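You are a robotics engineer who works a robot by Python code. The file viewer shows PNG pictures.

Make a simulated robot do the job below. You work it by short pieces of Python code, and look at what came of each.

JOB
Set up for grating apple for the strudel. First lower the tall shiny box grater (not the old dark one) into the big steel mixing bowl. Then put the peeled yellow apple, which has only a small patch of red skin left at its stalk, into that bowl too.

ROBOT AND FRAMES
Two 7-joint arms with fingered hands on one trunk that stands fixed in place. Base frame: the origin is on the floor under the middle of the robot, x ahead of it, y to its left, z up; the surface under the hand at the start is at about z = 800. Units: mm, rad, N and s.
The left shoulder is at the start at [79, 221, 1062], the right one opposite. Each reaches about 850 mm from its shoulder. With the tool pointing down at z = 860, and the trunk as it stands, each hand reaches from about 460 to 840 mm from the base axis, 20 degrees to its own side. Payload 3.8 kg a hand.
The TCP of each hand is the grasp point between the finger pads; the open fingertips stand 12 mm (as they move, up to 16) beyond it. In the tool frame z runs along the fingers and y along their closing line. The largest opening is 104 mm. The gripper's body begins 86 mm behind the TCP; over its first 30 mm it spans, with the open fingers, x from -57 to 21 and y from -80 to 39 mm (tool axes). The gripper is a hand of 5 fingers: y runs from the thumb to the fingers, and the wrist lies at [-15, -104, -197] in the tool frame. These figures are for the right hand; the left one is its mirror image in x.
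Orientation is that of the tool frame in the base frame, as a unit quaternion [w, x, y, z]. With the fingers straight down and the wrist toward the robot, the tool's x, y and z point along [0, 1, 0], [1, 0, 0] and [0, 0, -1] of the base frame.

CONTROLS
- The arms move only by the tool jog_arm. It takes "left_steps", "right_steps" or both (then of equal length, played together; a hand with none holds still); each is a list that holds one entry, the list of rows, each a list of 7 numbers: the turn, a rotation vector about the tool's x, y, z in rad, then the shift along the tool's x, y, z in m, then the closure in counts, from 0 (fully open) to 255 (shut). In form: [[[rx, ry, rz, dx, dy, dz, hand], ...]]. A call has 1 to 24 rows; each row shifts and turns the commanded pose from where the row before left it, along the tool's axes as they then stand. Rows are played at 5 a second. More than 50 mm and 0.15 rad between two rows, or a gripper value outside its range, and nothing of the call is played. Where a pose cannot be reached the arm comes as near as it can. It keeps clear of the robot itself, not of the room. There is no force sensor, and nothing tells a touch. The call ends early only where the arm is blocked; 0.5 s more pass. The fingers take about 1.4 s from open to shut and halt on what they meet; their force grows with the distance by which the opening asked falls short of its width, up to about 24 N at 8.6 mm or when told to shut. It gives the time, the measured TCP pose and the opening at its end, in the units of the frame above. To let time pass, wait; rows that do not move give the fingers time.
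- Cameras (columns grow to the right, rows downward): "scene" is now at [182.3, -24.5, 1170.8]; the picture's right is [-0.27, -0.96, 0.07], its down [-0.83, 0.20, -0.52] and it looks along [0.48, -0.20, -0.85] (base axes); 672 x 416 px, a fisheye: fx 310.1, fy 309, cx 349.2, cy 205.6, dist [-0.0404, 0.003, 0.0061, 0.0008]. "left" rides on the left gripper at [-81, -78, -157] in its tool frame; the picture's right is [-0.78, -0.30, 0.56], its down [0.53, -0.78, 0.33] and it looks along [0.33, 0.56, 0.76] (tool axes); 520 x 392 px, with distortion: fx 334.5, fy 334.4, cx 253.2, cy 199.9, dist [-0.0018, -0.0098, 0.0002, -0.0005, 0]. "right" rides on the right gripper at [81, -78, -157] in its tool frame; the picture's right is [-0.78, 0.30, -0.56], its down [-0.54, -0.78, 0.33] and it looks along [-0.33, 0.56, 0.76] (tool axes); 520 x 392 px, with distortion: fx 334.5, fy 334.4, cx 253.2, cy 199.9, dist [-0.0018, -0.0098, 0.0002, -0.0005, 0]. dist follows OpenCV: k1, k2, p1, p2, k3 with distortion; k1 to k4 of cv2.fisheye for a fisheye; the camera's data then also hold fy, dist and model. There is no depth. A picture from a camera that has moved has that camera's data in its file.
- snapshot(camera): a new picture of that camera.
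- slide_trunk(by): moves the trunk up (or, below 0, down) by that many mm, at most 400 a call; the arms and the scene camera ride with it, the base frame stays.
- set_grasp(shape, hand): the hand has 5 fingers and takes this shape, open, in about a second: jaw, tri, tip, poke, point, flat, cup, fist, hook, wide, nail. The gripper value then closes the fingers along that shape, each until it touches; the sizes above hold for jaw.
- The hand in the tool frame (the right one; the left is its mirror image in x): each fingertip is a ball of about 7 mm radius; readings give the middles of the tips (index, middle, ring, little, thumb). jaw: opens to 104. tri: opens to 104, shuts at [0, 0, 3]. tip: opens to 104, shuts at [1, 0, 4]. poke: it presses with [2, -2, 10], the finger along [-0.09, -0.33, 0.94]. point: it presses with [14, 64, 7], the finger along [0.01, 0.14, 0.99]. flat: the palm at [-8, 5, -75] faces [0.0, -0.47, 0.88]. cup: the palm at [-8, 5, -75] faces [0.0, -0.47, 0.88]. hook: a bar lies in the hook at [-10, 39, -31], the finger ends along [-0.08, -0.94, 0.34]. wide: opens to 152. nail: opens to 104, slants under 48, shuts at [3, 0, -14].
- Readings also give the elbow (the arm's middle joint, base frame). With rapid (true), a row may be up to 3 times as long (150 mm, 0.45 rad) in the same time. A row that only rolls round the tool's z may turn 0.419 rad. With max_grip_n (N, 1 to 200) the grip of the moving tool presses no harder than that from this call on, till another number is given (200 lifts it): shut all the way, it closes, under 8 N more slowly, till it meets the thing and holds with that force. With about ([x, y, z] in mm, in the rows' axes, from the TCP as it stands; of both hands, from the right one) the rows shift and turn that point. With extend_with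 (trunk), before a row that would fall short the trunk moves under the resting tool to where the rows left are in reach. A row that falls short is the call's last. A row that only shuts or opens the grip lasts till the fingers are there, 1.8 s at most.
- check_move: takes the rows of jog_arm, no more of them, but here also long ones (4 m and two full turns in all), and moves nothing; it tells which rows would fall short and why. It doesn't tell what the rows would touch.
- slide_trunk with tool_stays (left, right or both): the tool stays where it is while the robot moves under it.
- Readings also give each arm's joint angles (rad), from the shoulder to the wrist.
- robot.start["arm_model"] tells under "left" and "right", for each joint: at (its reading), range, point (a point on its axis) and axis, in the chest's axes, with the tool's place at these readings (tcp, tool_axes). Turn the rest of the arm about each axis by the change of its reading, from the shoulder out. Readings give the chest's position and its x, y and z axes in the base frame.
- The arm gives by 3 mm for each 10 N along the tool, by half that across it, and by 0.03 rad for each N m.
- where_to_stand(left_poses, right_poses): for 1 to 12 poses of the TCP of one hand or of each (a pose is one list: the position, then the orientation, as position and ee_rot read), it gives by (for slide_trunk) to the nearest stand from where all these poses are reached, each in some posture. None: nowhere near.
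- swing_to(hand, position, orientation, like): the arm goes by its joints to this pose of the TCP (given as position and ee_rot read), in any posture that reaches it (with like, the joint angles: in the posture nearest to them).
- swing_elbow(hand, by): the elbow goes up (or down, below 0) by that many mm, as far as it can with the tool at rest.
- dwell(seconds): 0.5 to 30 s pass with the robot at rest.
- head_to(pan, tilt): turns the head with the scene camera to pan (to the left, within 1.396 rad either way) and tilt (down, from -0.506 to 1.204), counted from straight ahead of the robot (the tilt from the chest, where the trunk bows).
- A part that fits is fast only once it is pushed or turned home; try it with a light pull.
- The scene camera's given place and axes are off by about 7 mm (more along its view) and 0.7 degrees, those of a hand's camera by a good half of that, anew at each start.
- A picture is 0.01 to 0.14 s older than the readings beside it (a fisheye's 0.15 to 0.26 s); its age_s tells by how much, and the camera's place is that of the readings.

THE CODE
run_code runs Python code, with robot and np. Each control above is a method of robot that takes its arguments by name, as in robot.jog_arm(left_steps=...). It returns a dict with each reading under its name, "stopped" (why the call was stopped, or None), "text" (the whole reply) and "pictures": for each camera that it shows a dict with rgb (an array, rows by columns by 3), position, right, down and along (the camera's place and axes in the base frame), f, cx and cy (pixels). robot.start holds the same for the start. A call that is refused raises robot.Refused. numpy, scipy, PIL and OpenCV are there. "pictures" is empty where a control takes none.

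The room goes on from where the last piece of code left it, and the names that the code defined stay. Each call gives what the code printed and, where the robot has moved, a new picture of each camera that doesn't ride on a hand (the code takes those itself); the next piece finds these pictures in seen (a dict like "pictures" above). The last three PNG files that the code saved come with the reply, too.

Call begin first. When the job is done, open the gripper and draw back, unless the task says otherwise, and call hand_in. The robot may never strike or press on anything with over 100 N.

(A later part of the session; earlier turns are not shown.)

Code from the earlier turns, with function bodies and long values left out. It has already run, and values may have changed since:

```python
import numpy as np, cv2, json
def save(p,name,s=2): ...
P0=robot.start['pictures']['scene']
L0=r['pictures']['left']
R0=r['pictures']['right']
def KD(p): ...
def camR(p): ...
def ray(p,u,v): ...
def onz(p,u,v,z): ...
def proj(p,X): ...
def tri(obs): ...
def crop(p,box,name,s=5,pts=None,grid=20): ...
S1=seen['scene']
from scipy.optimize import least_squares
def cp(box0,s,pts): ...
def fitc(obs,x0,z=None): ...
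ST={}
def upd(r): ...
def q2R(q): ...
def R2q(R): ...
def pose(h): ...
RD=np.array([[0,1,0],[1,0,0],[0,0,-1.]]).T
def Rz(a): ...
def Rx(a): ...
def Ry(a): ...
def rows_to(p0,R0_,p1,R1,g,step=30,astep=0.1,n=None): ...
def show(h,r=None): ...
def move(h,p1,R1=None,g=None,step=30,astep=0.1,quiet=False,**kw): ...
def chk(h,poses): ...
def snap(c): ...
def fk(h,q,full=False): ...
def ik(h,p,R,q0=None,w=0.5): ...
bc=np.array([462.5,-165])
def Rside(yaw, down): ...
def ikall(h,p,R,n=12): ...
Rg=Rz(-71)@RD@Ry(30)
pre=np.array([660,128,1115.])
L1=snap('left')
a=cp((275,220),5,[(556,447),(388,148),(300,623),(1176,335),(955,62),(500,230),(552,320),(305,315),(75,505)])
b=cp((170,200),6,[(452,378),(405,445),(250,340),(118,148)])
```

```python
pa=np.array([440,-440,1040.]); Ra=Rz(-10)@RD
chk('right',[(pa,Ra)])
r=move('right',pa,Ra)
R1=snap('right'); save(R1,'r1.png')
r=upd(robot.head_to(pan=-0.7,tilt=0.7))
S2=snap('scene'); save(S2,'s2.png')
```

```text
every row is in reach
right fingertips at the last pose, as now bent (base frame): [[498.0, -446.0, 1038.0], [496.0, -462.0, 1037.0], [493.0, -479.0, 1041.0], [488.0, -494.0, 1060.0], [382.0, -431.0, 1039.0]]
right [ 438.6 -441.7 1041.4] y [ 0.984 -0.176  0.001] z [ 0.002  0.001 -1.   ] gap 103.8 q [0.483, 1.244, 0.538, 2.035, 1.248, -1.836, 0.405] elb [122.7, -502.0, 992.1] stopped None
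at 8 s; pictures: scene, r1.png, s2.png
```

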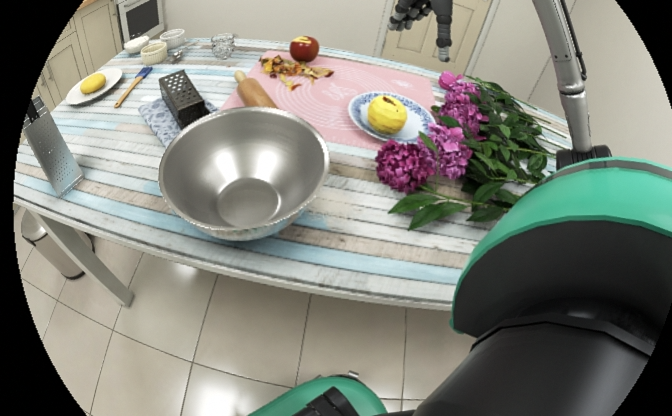

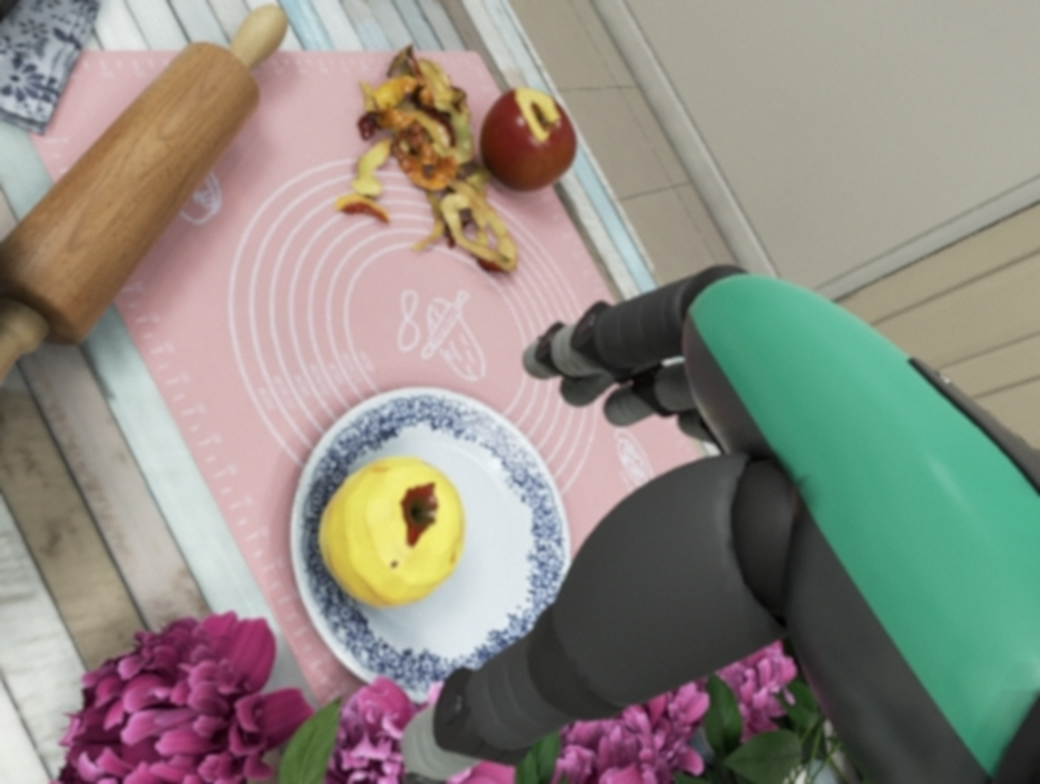

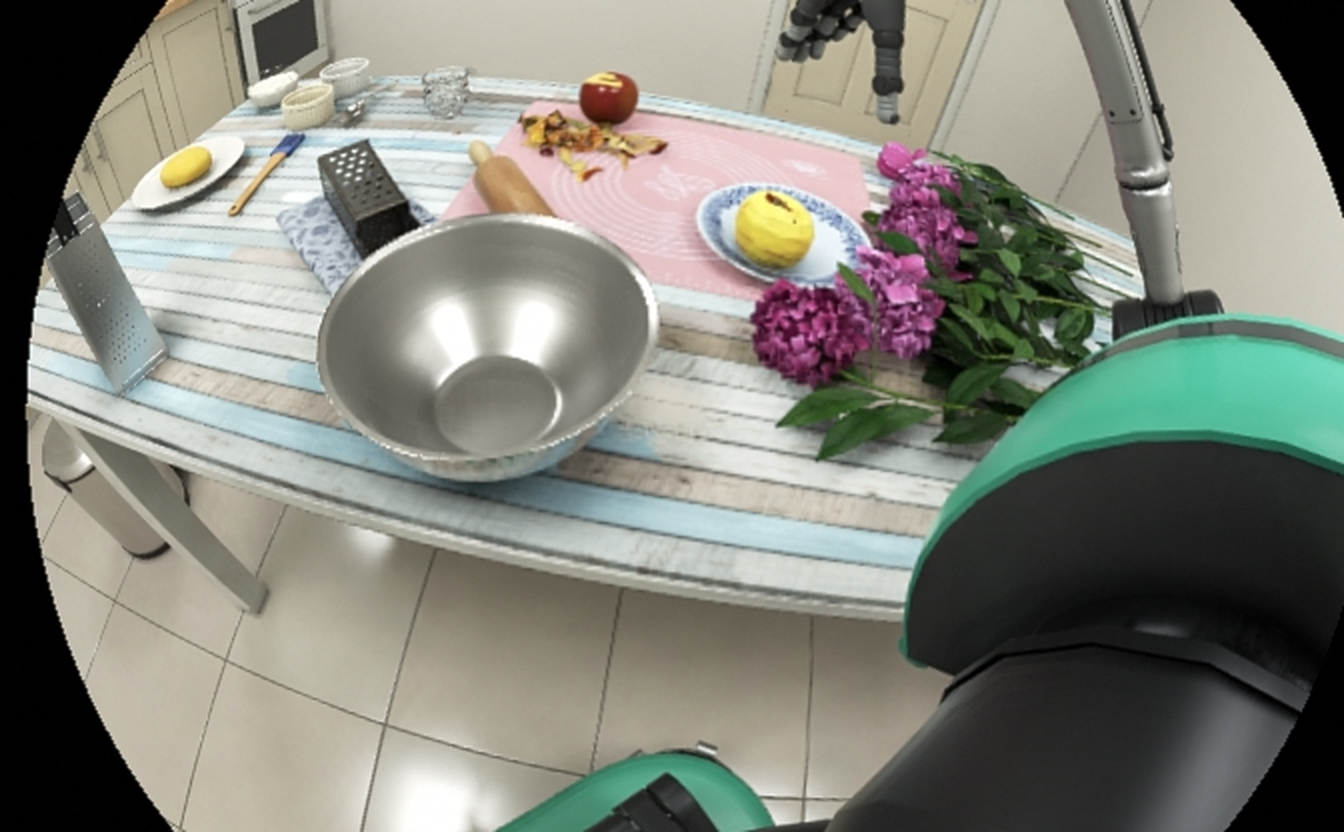

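```python
def applemask(p,u,v):
    hsv=cv2.cvtColor(np.ascontiguousarray(p['rgb']),cv2.COLOR_RGB2HSV)
    m=((hsv[...,0]>15)&(hsv[...,0]<38)&(hsv[...,1]>85)&(hsv[...,2]>70)).astype(np.uint8)
    n,lab=cv2.connectedComponents(m); k=lab[int(v),int(u)]
    c=max(cv2.findContours((lab==k).astype(np.uint8),cv2.RETR_EXTERNAL,cv2.CHAIN_APPROX_NONE)[0],key=len)
    h=cv2.convexHull(c); mm=np.zeros_like(m); cv2.fillPoly(mm,[h],1)
    return cv2.findContours(mm,cv2.RETR_EXTERNAL,cv2.CHAIN_APPROX_NONE)[0][0][:,0]
def cone(p,c):
    D=np.array([ray(p,u,v) for u,v in c]); a=np.linalg.lstsq(D,np.ones(len(D)),rcond=None)[0]
    ax=a/np.linalg.norm(a); ang=np.arccos(np.clip(D@ax,-1,1)); return ax,ang
views=[(P0,518,114),(S2,385,118),(R0,185,292),(R1,185,272)]
obs=[];an=[]
for p,u,v in views:
    c=applemask(p,u,v); ax,ang=cone(p,c); uv=proj(p,p['position']+ax*100)[0]; obs.append((p,*uv)); an.append(ang)
AP,res=tri(obs); print(AP,res, tri(obs[2:]),tri(obs[1:4:2]))
for (p,u,v),ang in zip(obs,an):
    d=np.linalg.norm(AP-p['position']); rr=d*np.sin(ang+0.5/p['f']); print(round(u,1),round(v,1),rr.mean().round(1),rr.min().round(1),rr.max().round(1))
print('red apple',tri([(S2,304,48.5),(R1,264,69.5),(R0,271,142)]))
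crop(S2,(335,75,475,205),'c1.png',6)
```

```text
[ 487.9 -481.8  855. ] [3.  1.7 1.8 2.3] (array([ 480.8, -476.7,  871.5]), array([0.1, 0.1])) (array([ 486.8, -481.4,  857.1]), array([1.8, 1.8]))
520.2 110.8 38.7 35.9 41.3
386.3 114.7 38.8 36.1 41.0
193.0 286.6 40.0 38.1 42.1
196.5 264.9 39.9 38.2 41.9
red apple (array([ 841.1, -514.7,  855.7]), array([2.8, 2.4, 0.5]))
at 8 s; pictures: c1.png
```

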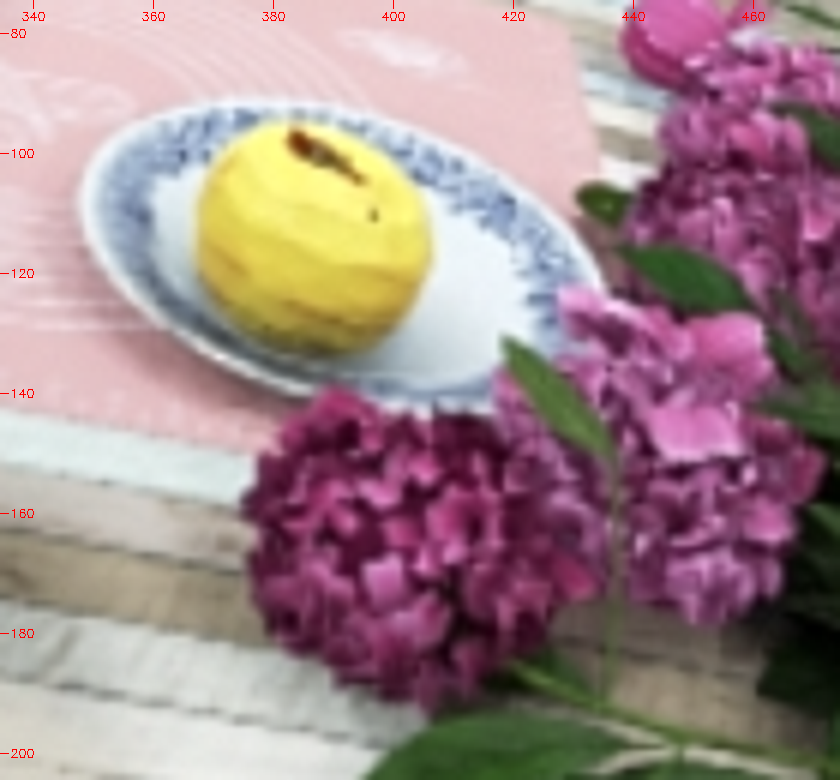

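```python
for yaw in (-15,0,19):
    n=Rz(yaw)@np.array([0,-1,0.])
    Rr=Rz(yaw)@RD@Ry(25)
    pr=np.r_[bc,0]+n*66+[0,0,890]
    print(yaw,Rr[:,2].round(2),ik('right',pr,Rr),ik('right',pr+[0,0,90],Rr))
    Rl=Rz(yaw-90)@RD@Ry(30)
    pl=np.r_[bc,0]-n*8+[0,0,970]
    print('   left',ik('left',pl,Rl),ik('left',pl+[0,0,130],Rl))
upd(robot.head_to(pan=0.25,tilt=0.4))
ul=Rz(19)@np.array([1,0,0.])
gp=np.array([738,154,965.])-4*ul
r=move('left',gp-Rg[:,2]*80,Rg,step=20)
L2=snap('left'); save(L2,'l2.png')
S3=snap('scene'); crop(S3,(270,30,470,230),'c1.png',5)
```

```text
-15 [ 0.11  0.41 -0.91] (array([ 0.19,  0.78,  0.25,  2.51,  0.86, -1.55,  0.97]), 0.0) (array([ 0.57,  0.96,  0.19,  2.46,  1.13, -1.71,  1.13]), 0.0)
   left (array([ 1.47,  0.17, -1.01,  1.83,  1.15, -1.34, -0.54]), 0.0) (array([ 1.75,  0.05, -0.86,  1.63,  1.32, -1.5 , -0.54]), 0.0)
0 [ 0.    0.42 -0.91] (array([ 0.27,  0.82,  0.23,  2.34,  1.09, -1.48,  0.67]), 0.0) (array([ 0.62,  0.94,  0.16,  2.29,  1.28, -1.63,  0.81]), 0.0)
   left (array([ 1.49,  0.13, -1.05,  1.89,  0.93, -1.42, -0.22]), 0.0) (array([ 1.79,  0.03, -0.91,  1.69,  1.16, -1.55, -0.24]), 0.0)
19 [-0.14  0.4  -0.91] (array([ 0.49,  0.8 ,  0.1 ,  2.1 ,  1.31, -1.52,  0.3 ]), 0.0) (array([ 0.79,  0.82,  0.05,  2.05,  1.4 , -1.7 ,  0.44]), 0.0)
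   left (array([ 1.53,  0.04, -1.12,  1.88,  0.72, -1.6 ,  0.13]), 0.0) (array([ 1.85, -0.05, -0.96,  1.68,  0.97, -1.7 ,  0.08]), 0.0)
left [ 699.2  139.6 1034.1] y [ 0.329 -0.944  0.001] z [ 0.474  0.164 -0.865] gap 103.6 q [1.604, 0.499, -0.744, 1.323, 1.175, -1.391, -0.803] elb [344.1, 343.3, 1027.6] stopped None
at 12 s; pictures: scene, l2.png, c1.png
```

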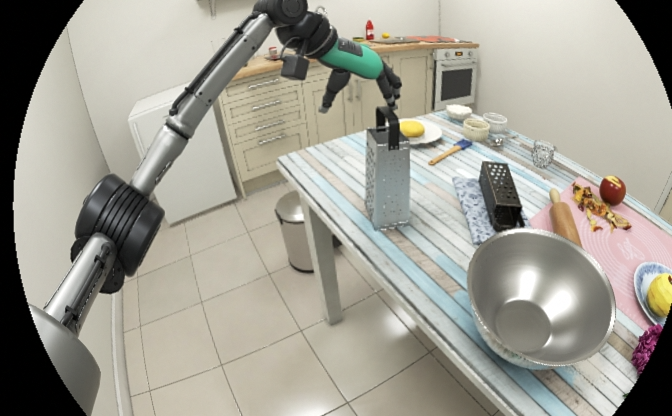

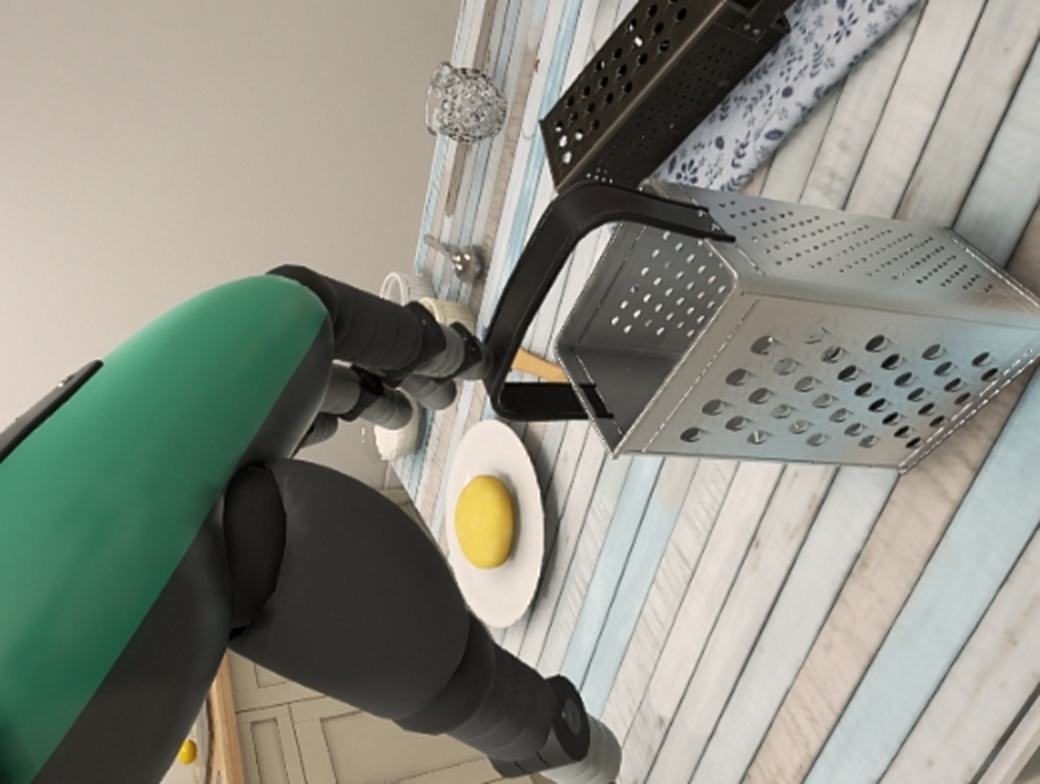

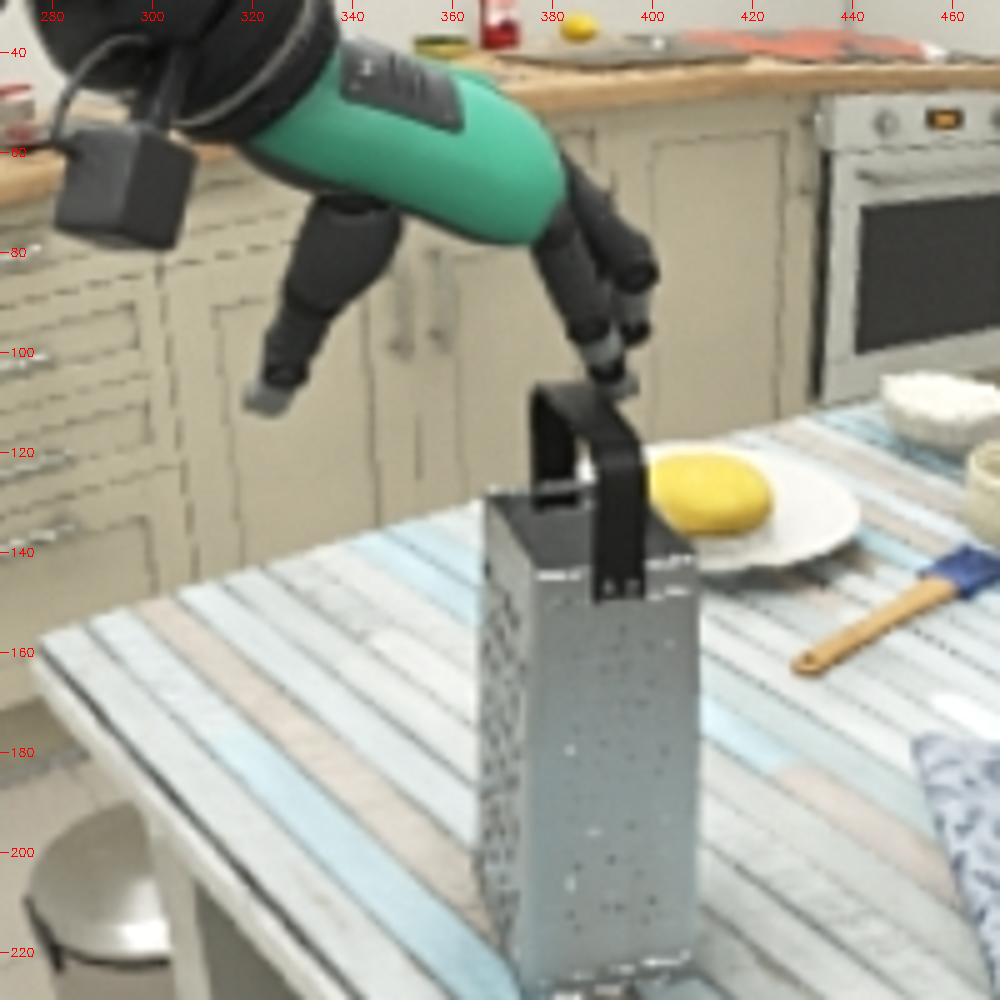

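```python
def gm(x):
    cx,cy,yaw,z0,H,lt,wt,lb,wb=x
    R=Rz(yaw); c=np.array([cx,cy,z0]); o={}
    for t,(l,w,z) in {'t':(lt,wt,H),'b':(lb,wb,0)}.items():
        for n,sl in (('n',-1),('f',1)):
            for m,sw in (('l',1),('r',-1)):
                o[t+n+m]=c+R@np.array([sl*l/2,sw*w/2,z])
    return o
go=[(L2,'tnl',369,141),(L2,'tfl',307,228.5),(L2,'tfr',277,170),(L2,'tnr',324,88),(L2,'bnr',475,113),(L2,'bfl',451,236),
    (L1,'tnl',*a[0]),(L1,'tnr',*a[1]),(L1,'tfl',*a[2]),(L1,'bnl',*a[3]),(L1,'bnr',*a[4]),
    (L0,'tnl',222.5,280.8),(L0,'tnr',247.8,249.5),(L0,'tfr',219.5,216.8),(L0,'bnr',312.3,273.2),(L0,'bnl',285.3,302.5),(L0,'bfr',282,240.3)]
def f(x):
    o=gm(x); return np.concatenate([proj(p,o[k])[0]-[u,v] for p,k,u,v in go])
s=least_squares(f,[738,154,19,810,172,75,56,88,70]); GX=s.x; print(s.x.round(1),s.fun.round(1))
def tips(h):
    p,R=pose(h); return p+np.array(ST[h+'_fingertips'])@R.T
pts=np.vstack([list(gm(GX).values()),tips('left')])
crop(S3,(290,60,450,240),'c1.png',5,pts=pts)
crop(L2,(180,60,520,392),'c2.png',3,pts=pts)
```

```text
[671.3 112.   14.5 873.  144.2  56.3  49.6  46.3  64.8] [-21.3  70.2 -19.5  35.4 -13.3  23.6 -13.9  44.4 -23.5  39.8  -2.9  20.6
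  13.1 -62.   14.4 -62.6  12.1 -63.6  -3.  -37.   -1.2 -42.3  18.7  26.3
  24.   27.9  28.1  24.7  13.7  13.7   8.8  13.9  25.1  22.7]
at 12 s; pictures: c1.png, c2.png
```

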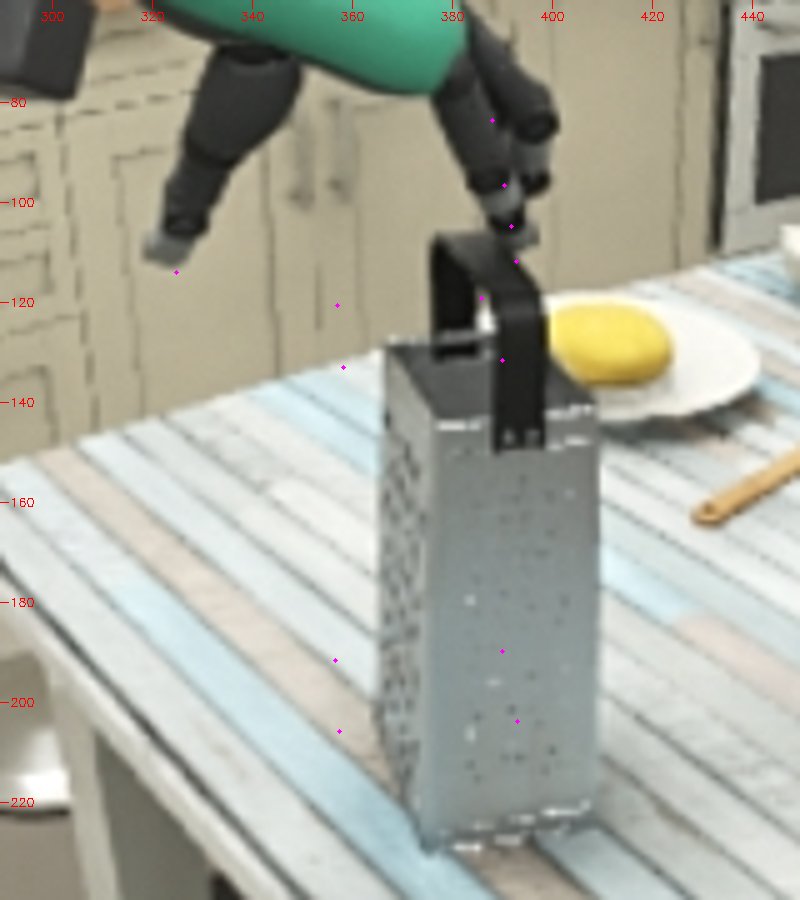

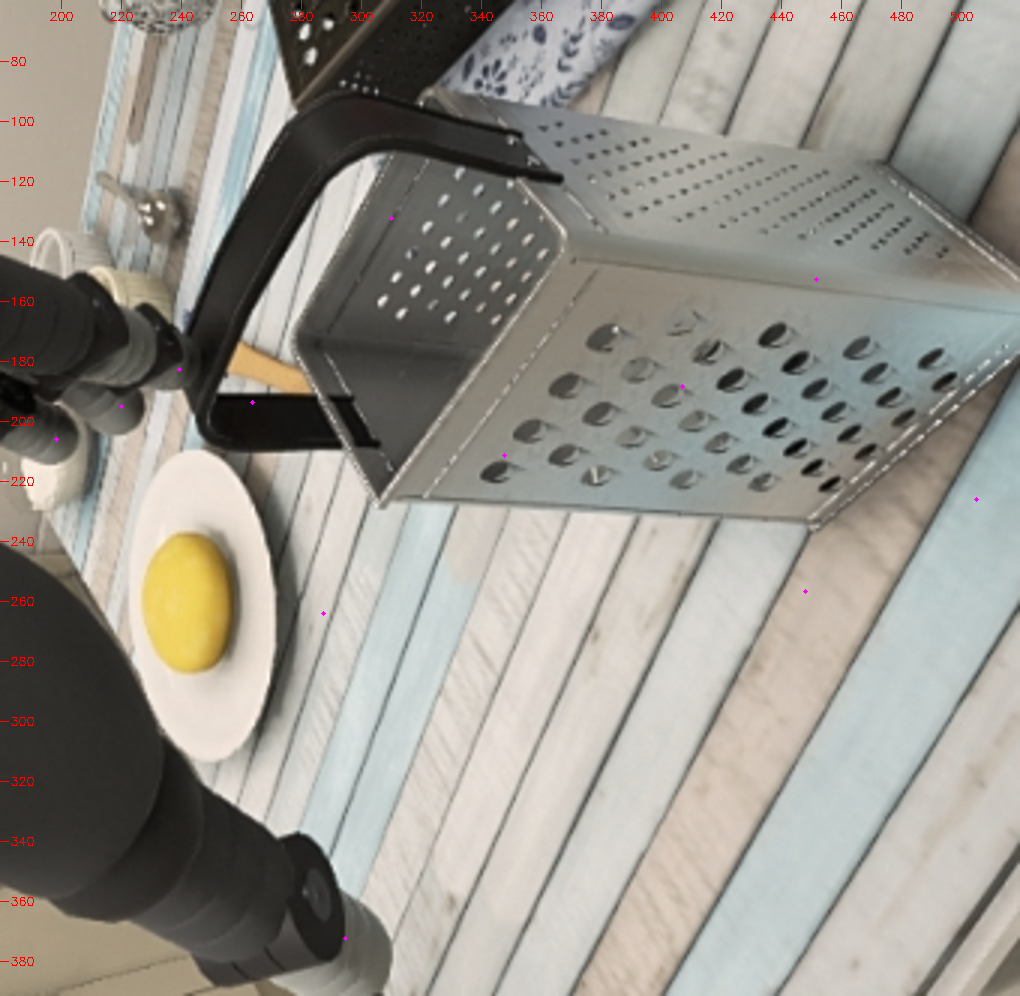

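```python
for n,p in [('L0',L0),('L1',L1),('L2',L2),('S1',S1),('S3',S3),('P0',P0),('S2',S2)]:
    print(n,p['position'],p['right'],p['along'],p.get('age_s'))
lem=[(L0,252,104),(L1,267.5,267),(L2,242,260),(P0,225,8.5),(S1,511,92),(S3,412,128),(S2,93,83)]
print('lemon',tri(lem))
for p,u,v in lem: print(onz(p,u,v,835).round())
print('bnr')
for p,u,v in [(L0,312.3,273.2),(L1,*a[4]),(L2,475,113),(P0,203.4,91.6),(S1,477.5,168.7),(S3,409,225),(S2,84,177)]: print(onz(p,u,v,810).round())
print(a)
print(proj(S3,[[696,169,982],[713,116,982],[683,172,810]]),proj(L2,[[696,169,982],[713,116,982],[706,107,810]]))
```

```text
L0 [ 519.3  -70.8 1333.4] [-0.2953 -0.7752 -0.5584] [ 0.5561  0.3358 -0.7602] 0.046
L1 [ 492.3  153.5 1209.8] [-0.4672  0.149  -0.8715] [ 0.8155 -0.3082 -0.4898] 0.028
L2 [ 531.7  164.5 1129.6] [-0.467   0.1482 -0.8717] [ 0.8164 -0.3064 -0.4895] 0.025
S1 [ 186.9   50.4 1192.5] [ 0.5062 -0.853  -0.1269] [ 0.5776  0.4446 -0.6846] 0.218
S3 [ 203.3   24.5 1206. ] [ 0.2394 -0.9691 -0.0594] [ 0.7735  0.2274 -0.5916] 0.207
P0 [ 182.3  -24.5 1170.8] [-0.2726 -0.9597  0.0682] [ 0.4809 -0.1973 -0.8543] 0.229
S2 [ 170.2  -58.8 1184.4] [-0.6247 -0.7654  0.1546] [ 0.4145 -0.4928 -0.7651] 0.215
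lemon (array([1103.8,   71.1,  838.4]), array([3.7, 4.8, 6.1, 3.3, 7.2, 4.8, 5.5]))
[1106.   68.  835.]
[1102.   74.  835.]
[1098.   74.  835.]
[1122.   71.  835.]
[1117.   78.  835.]
[1124.   70.  835.]
[1120.   68.  835.]
bnr
[707. 107. 810.]
[703. 106. 810.]
[657.  28. 810.]
[713. 105. 810.]
[709. 109. 810.]
[677.  44. 810.]
[711. 105. 810.]
[(385.7, 308.9), (352.1, 249.1), (334.5, 344.1), (509.7, 286.5), (465.5, 231.9), (374.5, 265.5), (384.9, 283.5), (335.5, 282.5), (289.5, 320.5)]
[[344.3110178  137.42533364]
 [375.03576031 135.1190349 ]
 [346.97815948 216.6318655 ]] [[338.94301782 303.07977325]
 [305.5500794  227.24673171]
 [452.14058453 212.7598686 ]]
at 12 s; pictures: none, as the robot has not moved
```

```python
r=upd(robot.dwell(seconds=1.5)); print(r['time_s'])
L3=snap('left'); S4=snap('scene')
save(L3,'l3.png'); crop(S4,(290,60,490,260),'c1.png',5,pts=np.vstack([tips('left')]))
print(np.abs(L3['rgb'].astype(int)-L2['rgb']).mean())
```

```text
13.3
2.3254513343799057
at 13 s; pictures: scene, l3.png, c1.png
```

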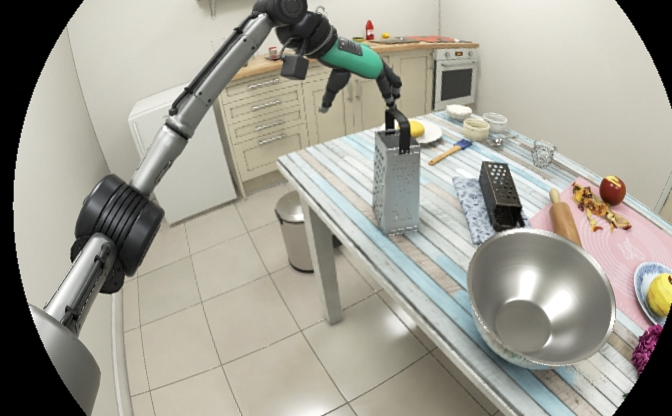

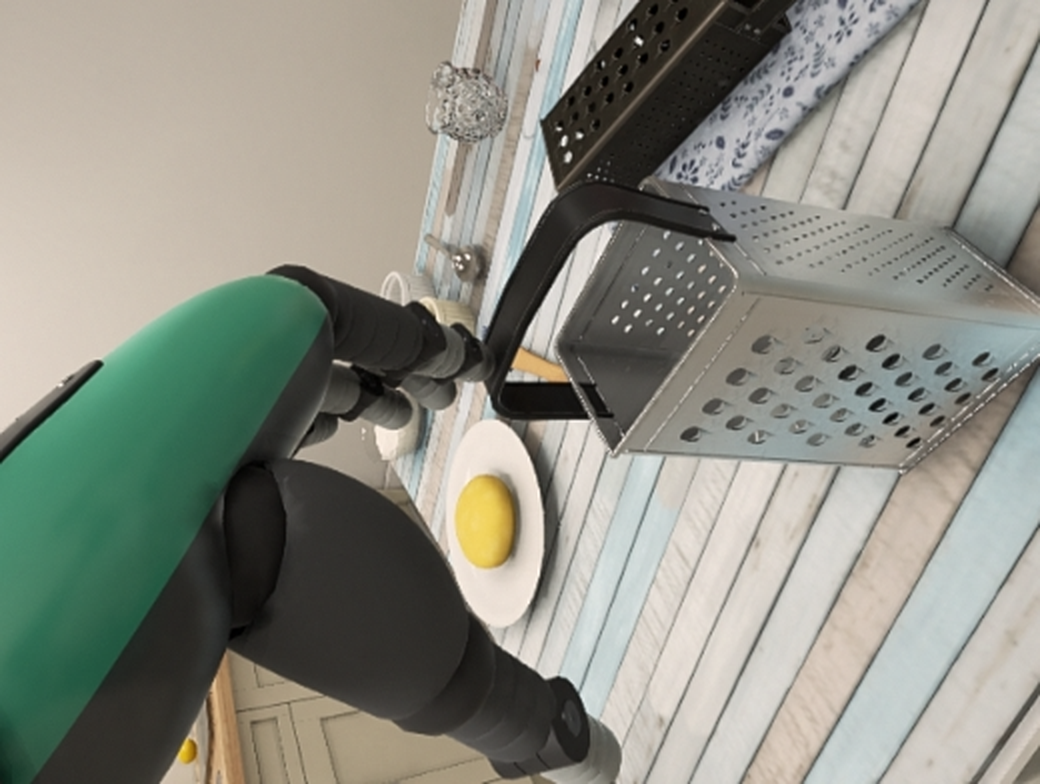

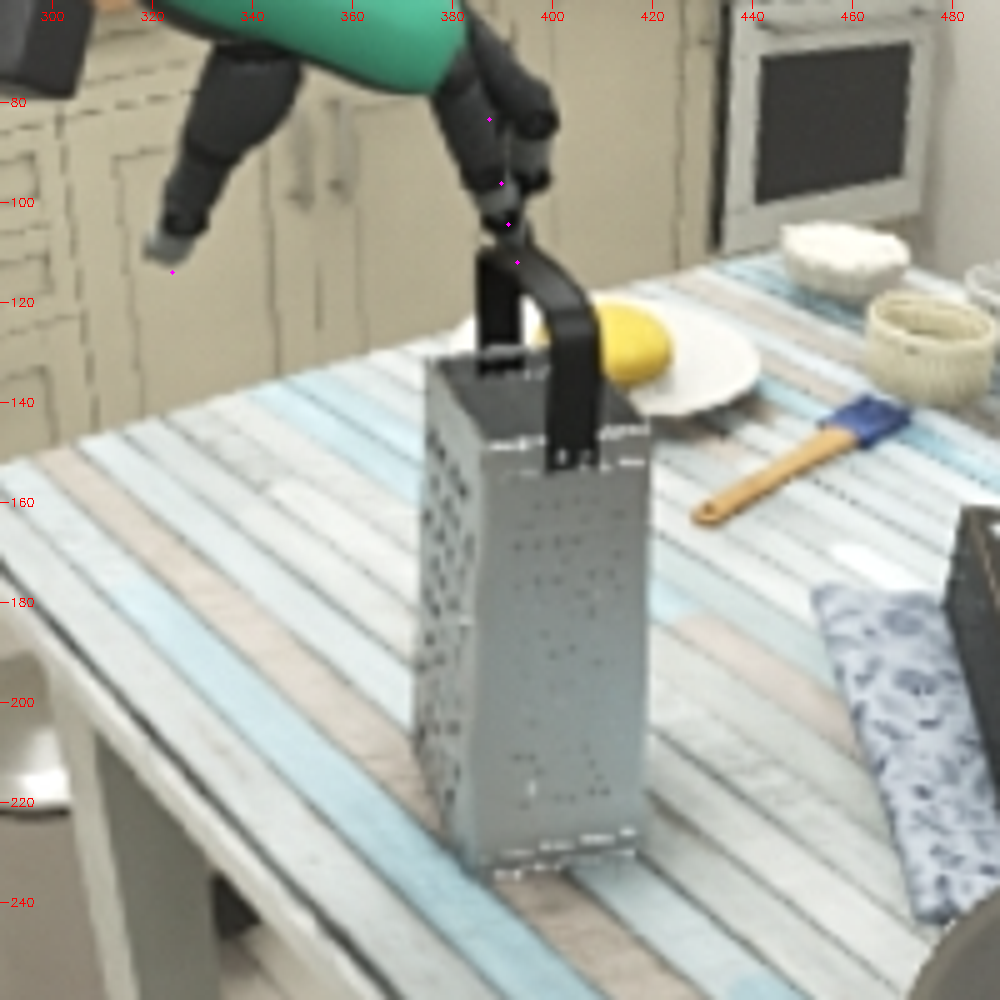

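```python
old=go[6:]
new=[(L3,'tnl',369.5,140),(L3,'tfl',307,228.5),(L3,'tfr',276.5,170),(L3,'tnr',323,89),(L3,'bnr',475,113),(L3,'bfl',451,236)]
news=[(S4,k,*uv) for k,uv in zip(['tnl','tnr','tfl','bnl','bnr','bfl'],cp((290,60),5,[(482,445),(650,428),(425,358),(470,880),(648,858),(412,745)]))]
def f(x):
    o=gm(x[:9]); o2=gm(np.r_[x[9:12],x[3:9]])
    return np.concatenate([proj(p,o[k])[0]-[u,v] for p,k,u,v in old]+[proj(p,o2[k])[0]-[u,v] for p,k,u,v in new]+[0.3*(proj(p,o2[k])[0]-[u,v]) for p,k,u,v in news])
s=least_squares(f,[738,154,19,810,172,75,56,88,70,690,75,19]); print(s.x.round(1),s.fun.round(1))
GX=np.r_[s.x[9:12],s.x[3:9]]
pts=np.vstack([list(gm(GX).values()),tips('left')])
crop(S4,(290,60,450,250),'c1.png',5,pts=pts)
crop(L3,(180,60,520,392),'c2.png',3,pts=pts)
```

```text
[738.2 155.7  20.7 804.1 178.7  75.1  57.3  93.2  69.7 688.4  75.6  23.7] [-0.9  0.3 -0.7  0.4 -0.1 -0.5 -1.   0.5 -0.7  1.  -0.6  1.9  0.8  0.5
  1.1  0.4  1.5  0.4  2.4  1.5 -1.3 -0.5  0.   1.4 -0.5 -1.1  0.   2.
  0.2 -1.1 -0.7 -0.7  0.5 -0.9 -0.   1.3 -0.1  1.2 -0.   1.2 -0.1  1.4
 -0.5  0.8  0.   0.8]
at 13 s; pictures: c1.png, c2.png
```

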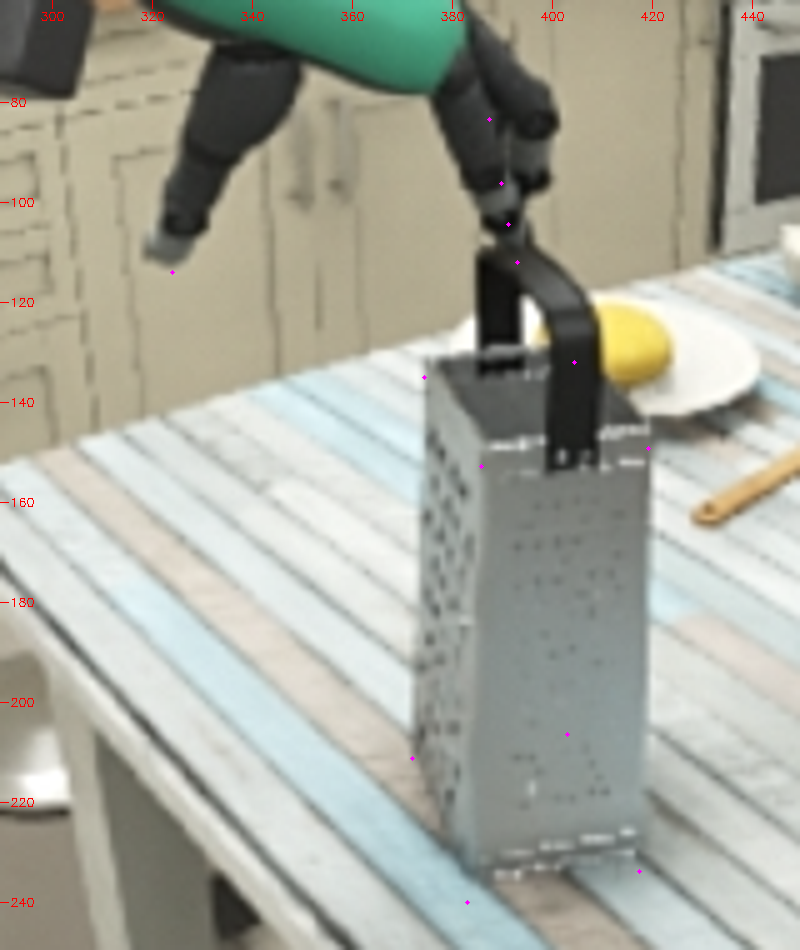

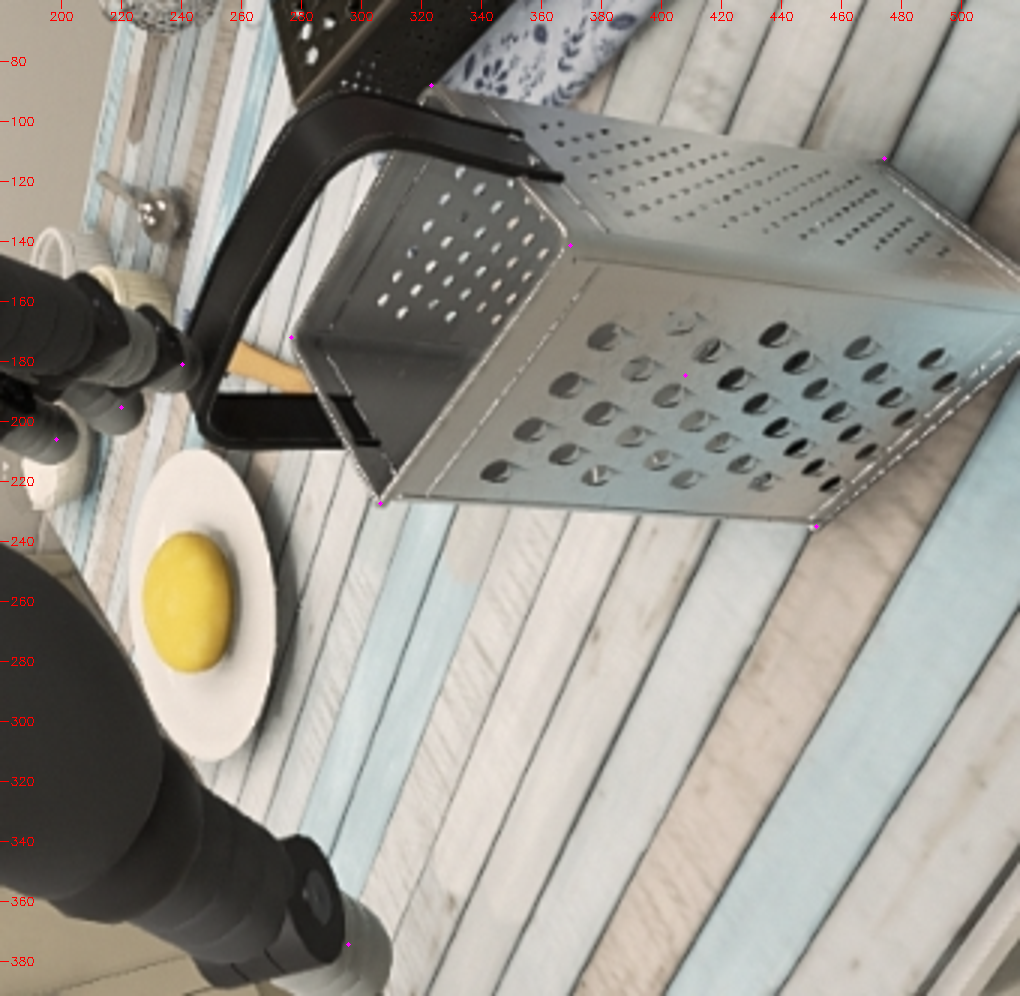

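```python
p,R=pose('left')
r=move('left',p+[0,0,45],step=15)
gy=23.0
Rg=Rz(gy-90)@RD@Ry(22)
ul=Rz(gy)@np.array([1,0,0.])
gp=np.array([688.4,75.6,964.])-4*ul
print(ik('left',gp,Rg),ik('left',gp+[0,0,135],Rg))
pre=gp-Rg[:,2]*115
chk('left',[(pre,Rg),(gp,Rg),(gp+[0,0,140],Rg)])
r=move('left',pre,Rg,step=20)
upd(robot.dwell(seconds=0.5))
L4=snap('left'); S5=snap('scene')
pts=np.vstack([list(gm(GX).values()),tips('left')])
crop(S5,(290,50,490,250),'c1.png',5,pts=pts)
crop(L4,(180,60,520,392),'c2.png',3,pts=pts)
```

```text
left [ 698.7  139.4 1080.4] y [ 0.328 -0.945  0.002] z [ 0.474  0.162 -0.865] gap 103.9 q [1.71, 0.452, -0.73, 1.232, 1.189, -1.459, -0.817] elb [351.5, 329.2, 1058.0] stopped None
(array([ 1.51,  0.4 , -0.81,  1.35,  1.1 , -1.35, -0.59]), 0.0) (array([ 1.82,  0.28, -0.77,  1.09,  1.17, -1.53, -0.64]), 0.0)
every row is in reach
left fingertips at the last pose, as now bent (base frame): [[702.0, 18.0, 1098.0], [717.0, 24.0, 1103.0], [730.0, 29.0, 1113.0], [736.0, 34.0, 1136.0], [661.0, 128.0, 1102.0]]
left [ 643.5   56.8 1068.1] y [ 0.388 -0.921 -0.005] z [ 0.343  0.149 -0.928] gap 103.9 q [1.695, 0.356, -0.77, 1.379, 1.15, -1.555, -0.482] elb [359.1, 304.7, 1051.8] stopped None
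at 16 s; pictures: scene, c1.png, c2.png
```

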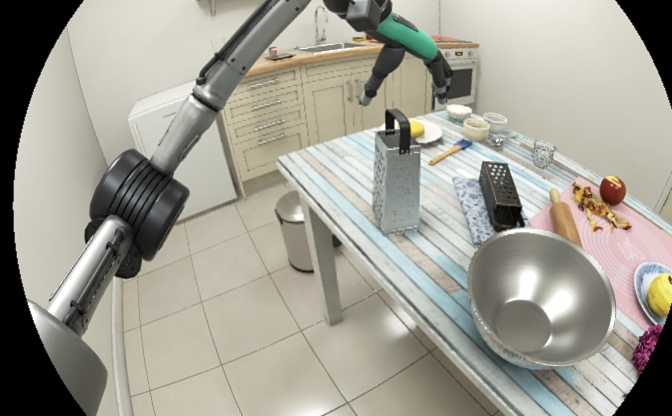

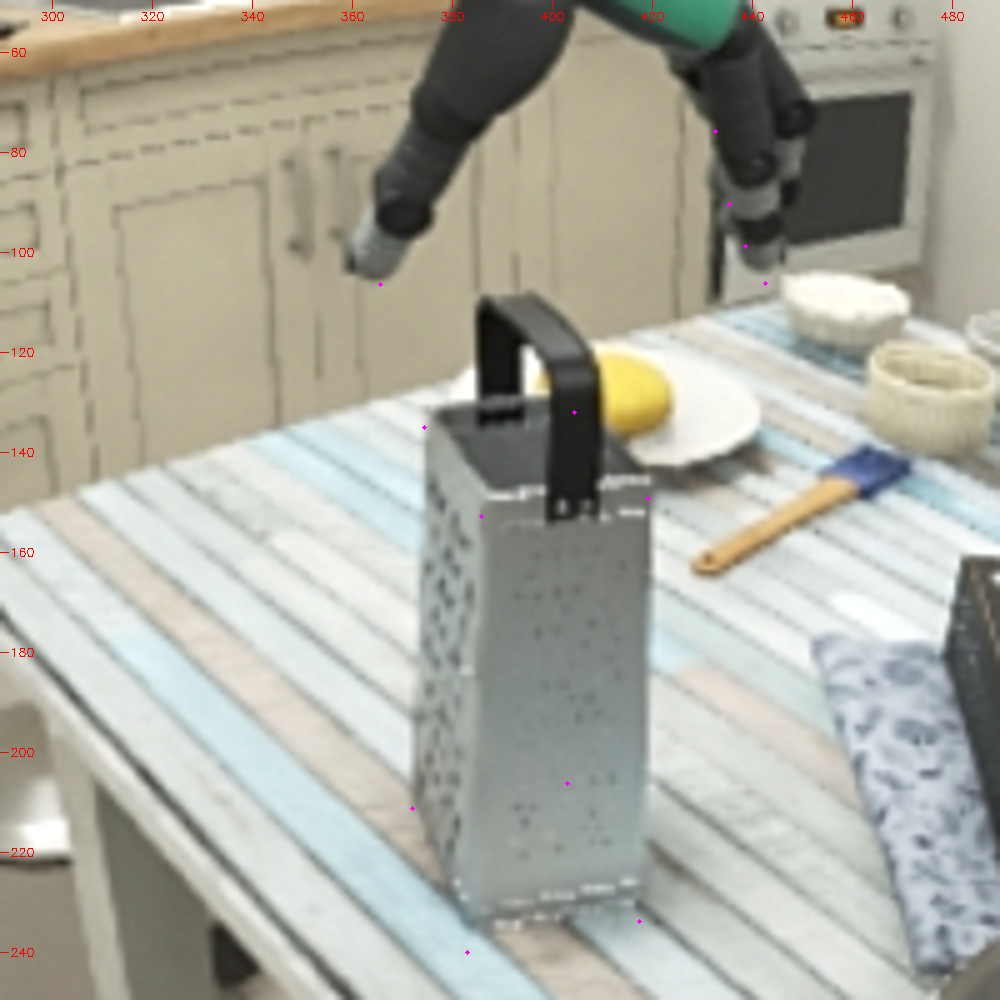

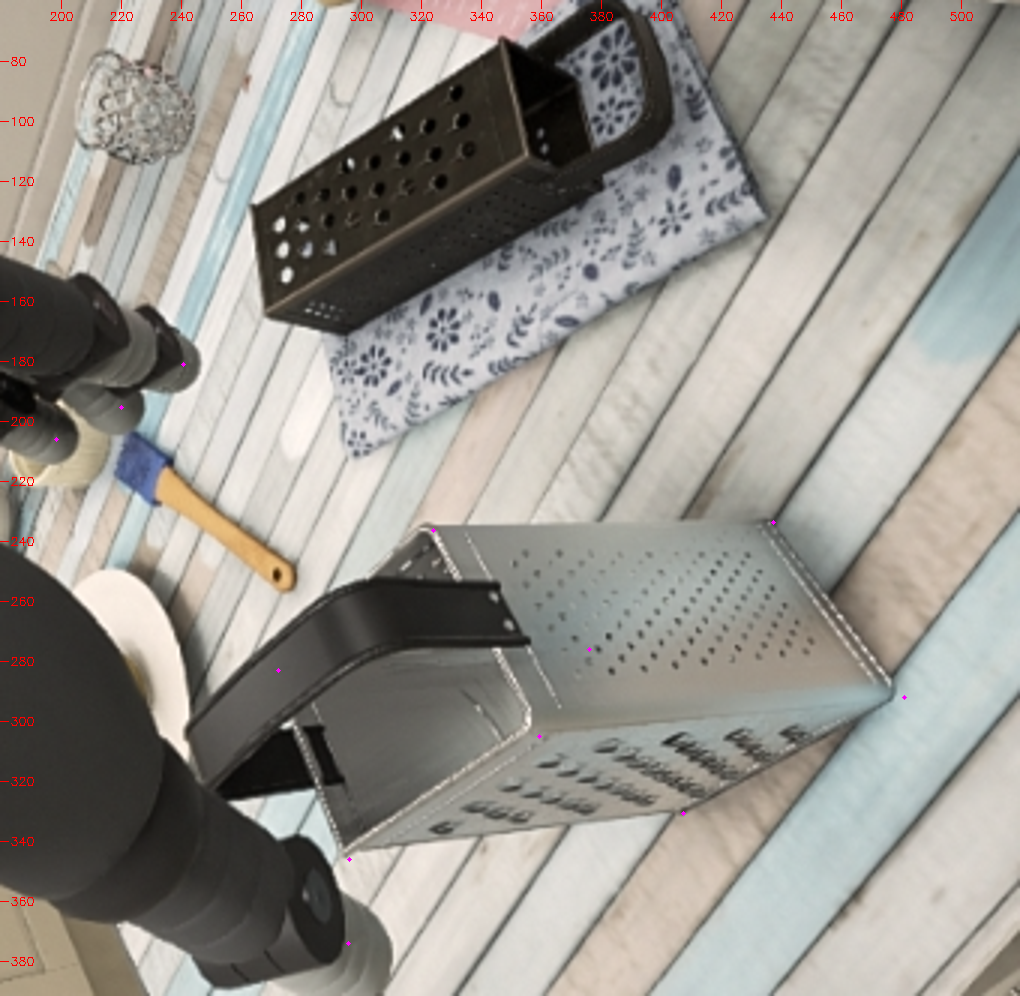

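```python
gp=np.array([689,75.0,966.])-4*ul
r=move('left',gp-Rg[:,2]*45,Rg,step=15)
upd(robot.dwell(seconds=0.8))
L5=snap('left'); S6=snap('scene')
pts=np.vstack([list(gm(GX).values()),tips('left')])
crop(S6,(290,50,490,250),'c1.png',5,pts=pts)
crop(L5,(180,60,520,392),'c2.png',3,pts=pts)
```

```text
left [ 671.3   67.7 1010. ] y [ 0.387 -0.922  0.   ] z [ 0.34   0.143 -0.93 ] gap 103.9 q [1.585, 0.379, -0.782, 1.354, 1.117, -1.443, -0.555] elb [352.8, 311.1, 1023.1] stopped None
at 18 s; pictures: scene, c1.png, c2.png
```

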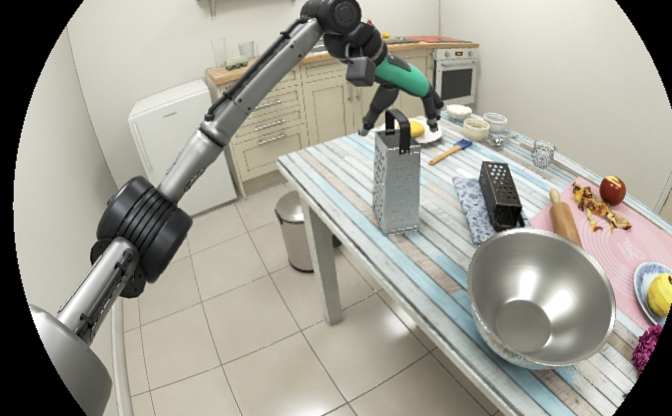

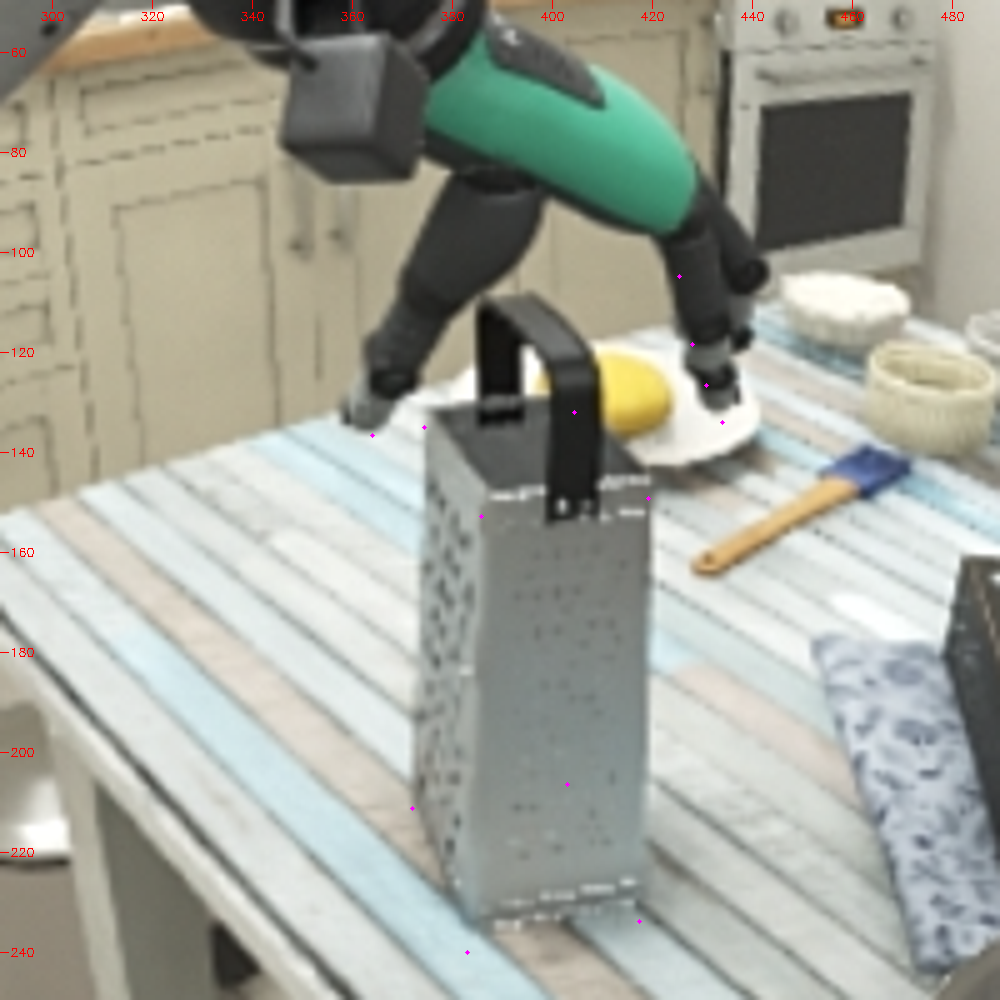

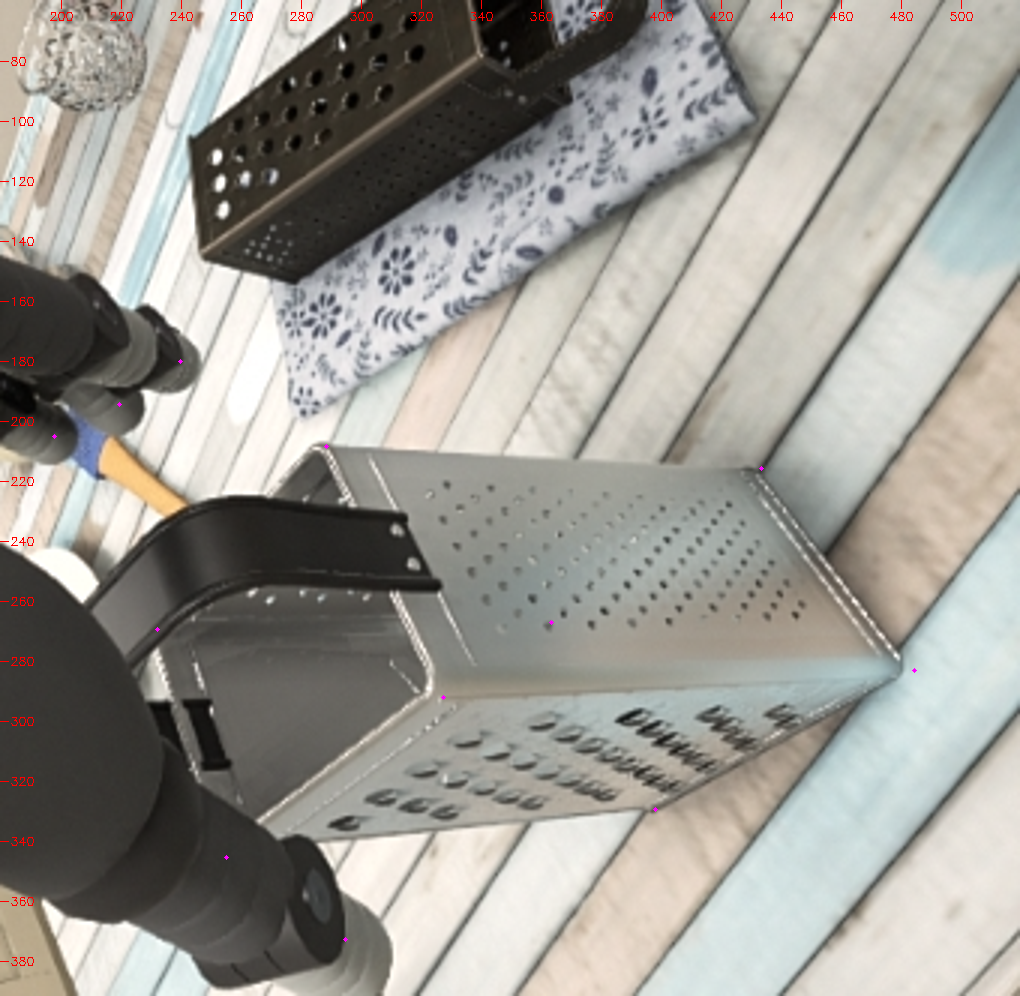

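```python
Rg2=Rg@Rx(-8)
gp=np.array([689.5,74.5,966.])-4*ul
r=move('left',gp-Rg[:,2]*35,Rg2,step=10,astep=0.05)
r=move('left',gp,Rg2,step=8)
upd(robot.dwell(seconds=0.5))
L5=snap('left'); S6=snap('scene')
pts=np.vstack([list(gm(GX).values()),tips('left')])
crop(S6,(290,50,490,250),'c1.png',5,pts=pts)
crop(L5,(180,60,520,392),'c2.png',3,pts=pts)
print(tips('left').round())
```

```text
left [674.   68.5 997.6] y [ 0.339 -0.932  0.128] z [ 0.403  0.02  -0.915] gap 103.9 q [1.497, 0.449, -0.742, 1.433, 1.183, -1.312, -0.602] elb [342.3, 328.8, 998.2] stopped None
left [685.4  71.  967.6] y [ 0.341 -0.93   0.137] z [ 0.395  0.01  -0.919] gap 103.9 q [1.447, 0.445, -0.745, 1.393, 1.178, -1.257, -0.651] elb [341.5, 329.9, 986.7] stopped None
[[ 701.   14.  970.]
 [ 717.   20.  977.]
 [ 730.   26.  987.]
 [ 734.   34. 1009.]
 [ 666.  126.  958.]]
at 22 s; pictures: scene, c1.png, c2.png
```

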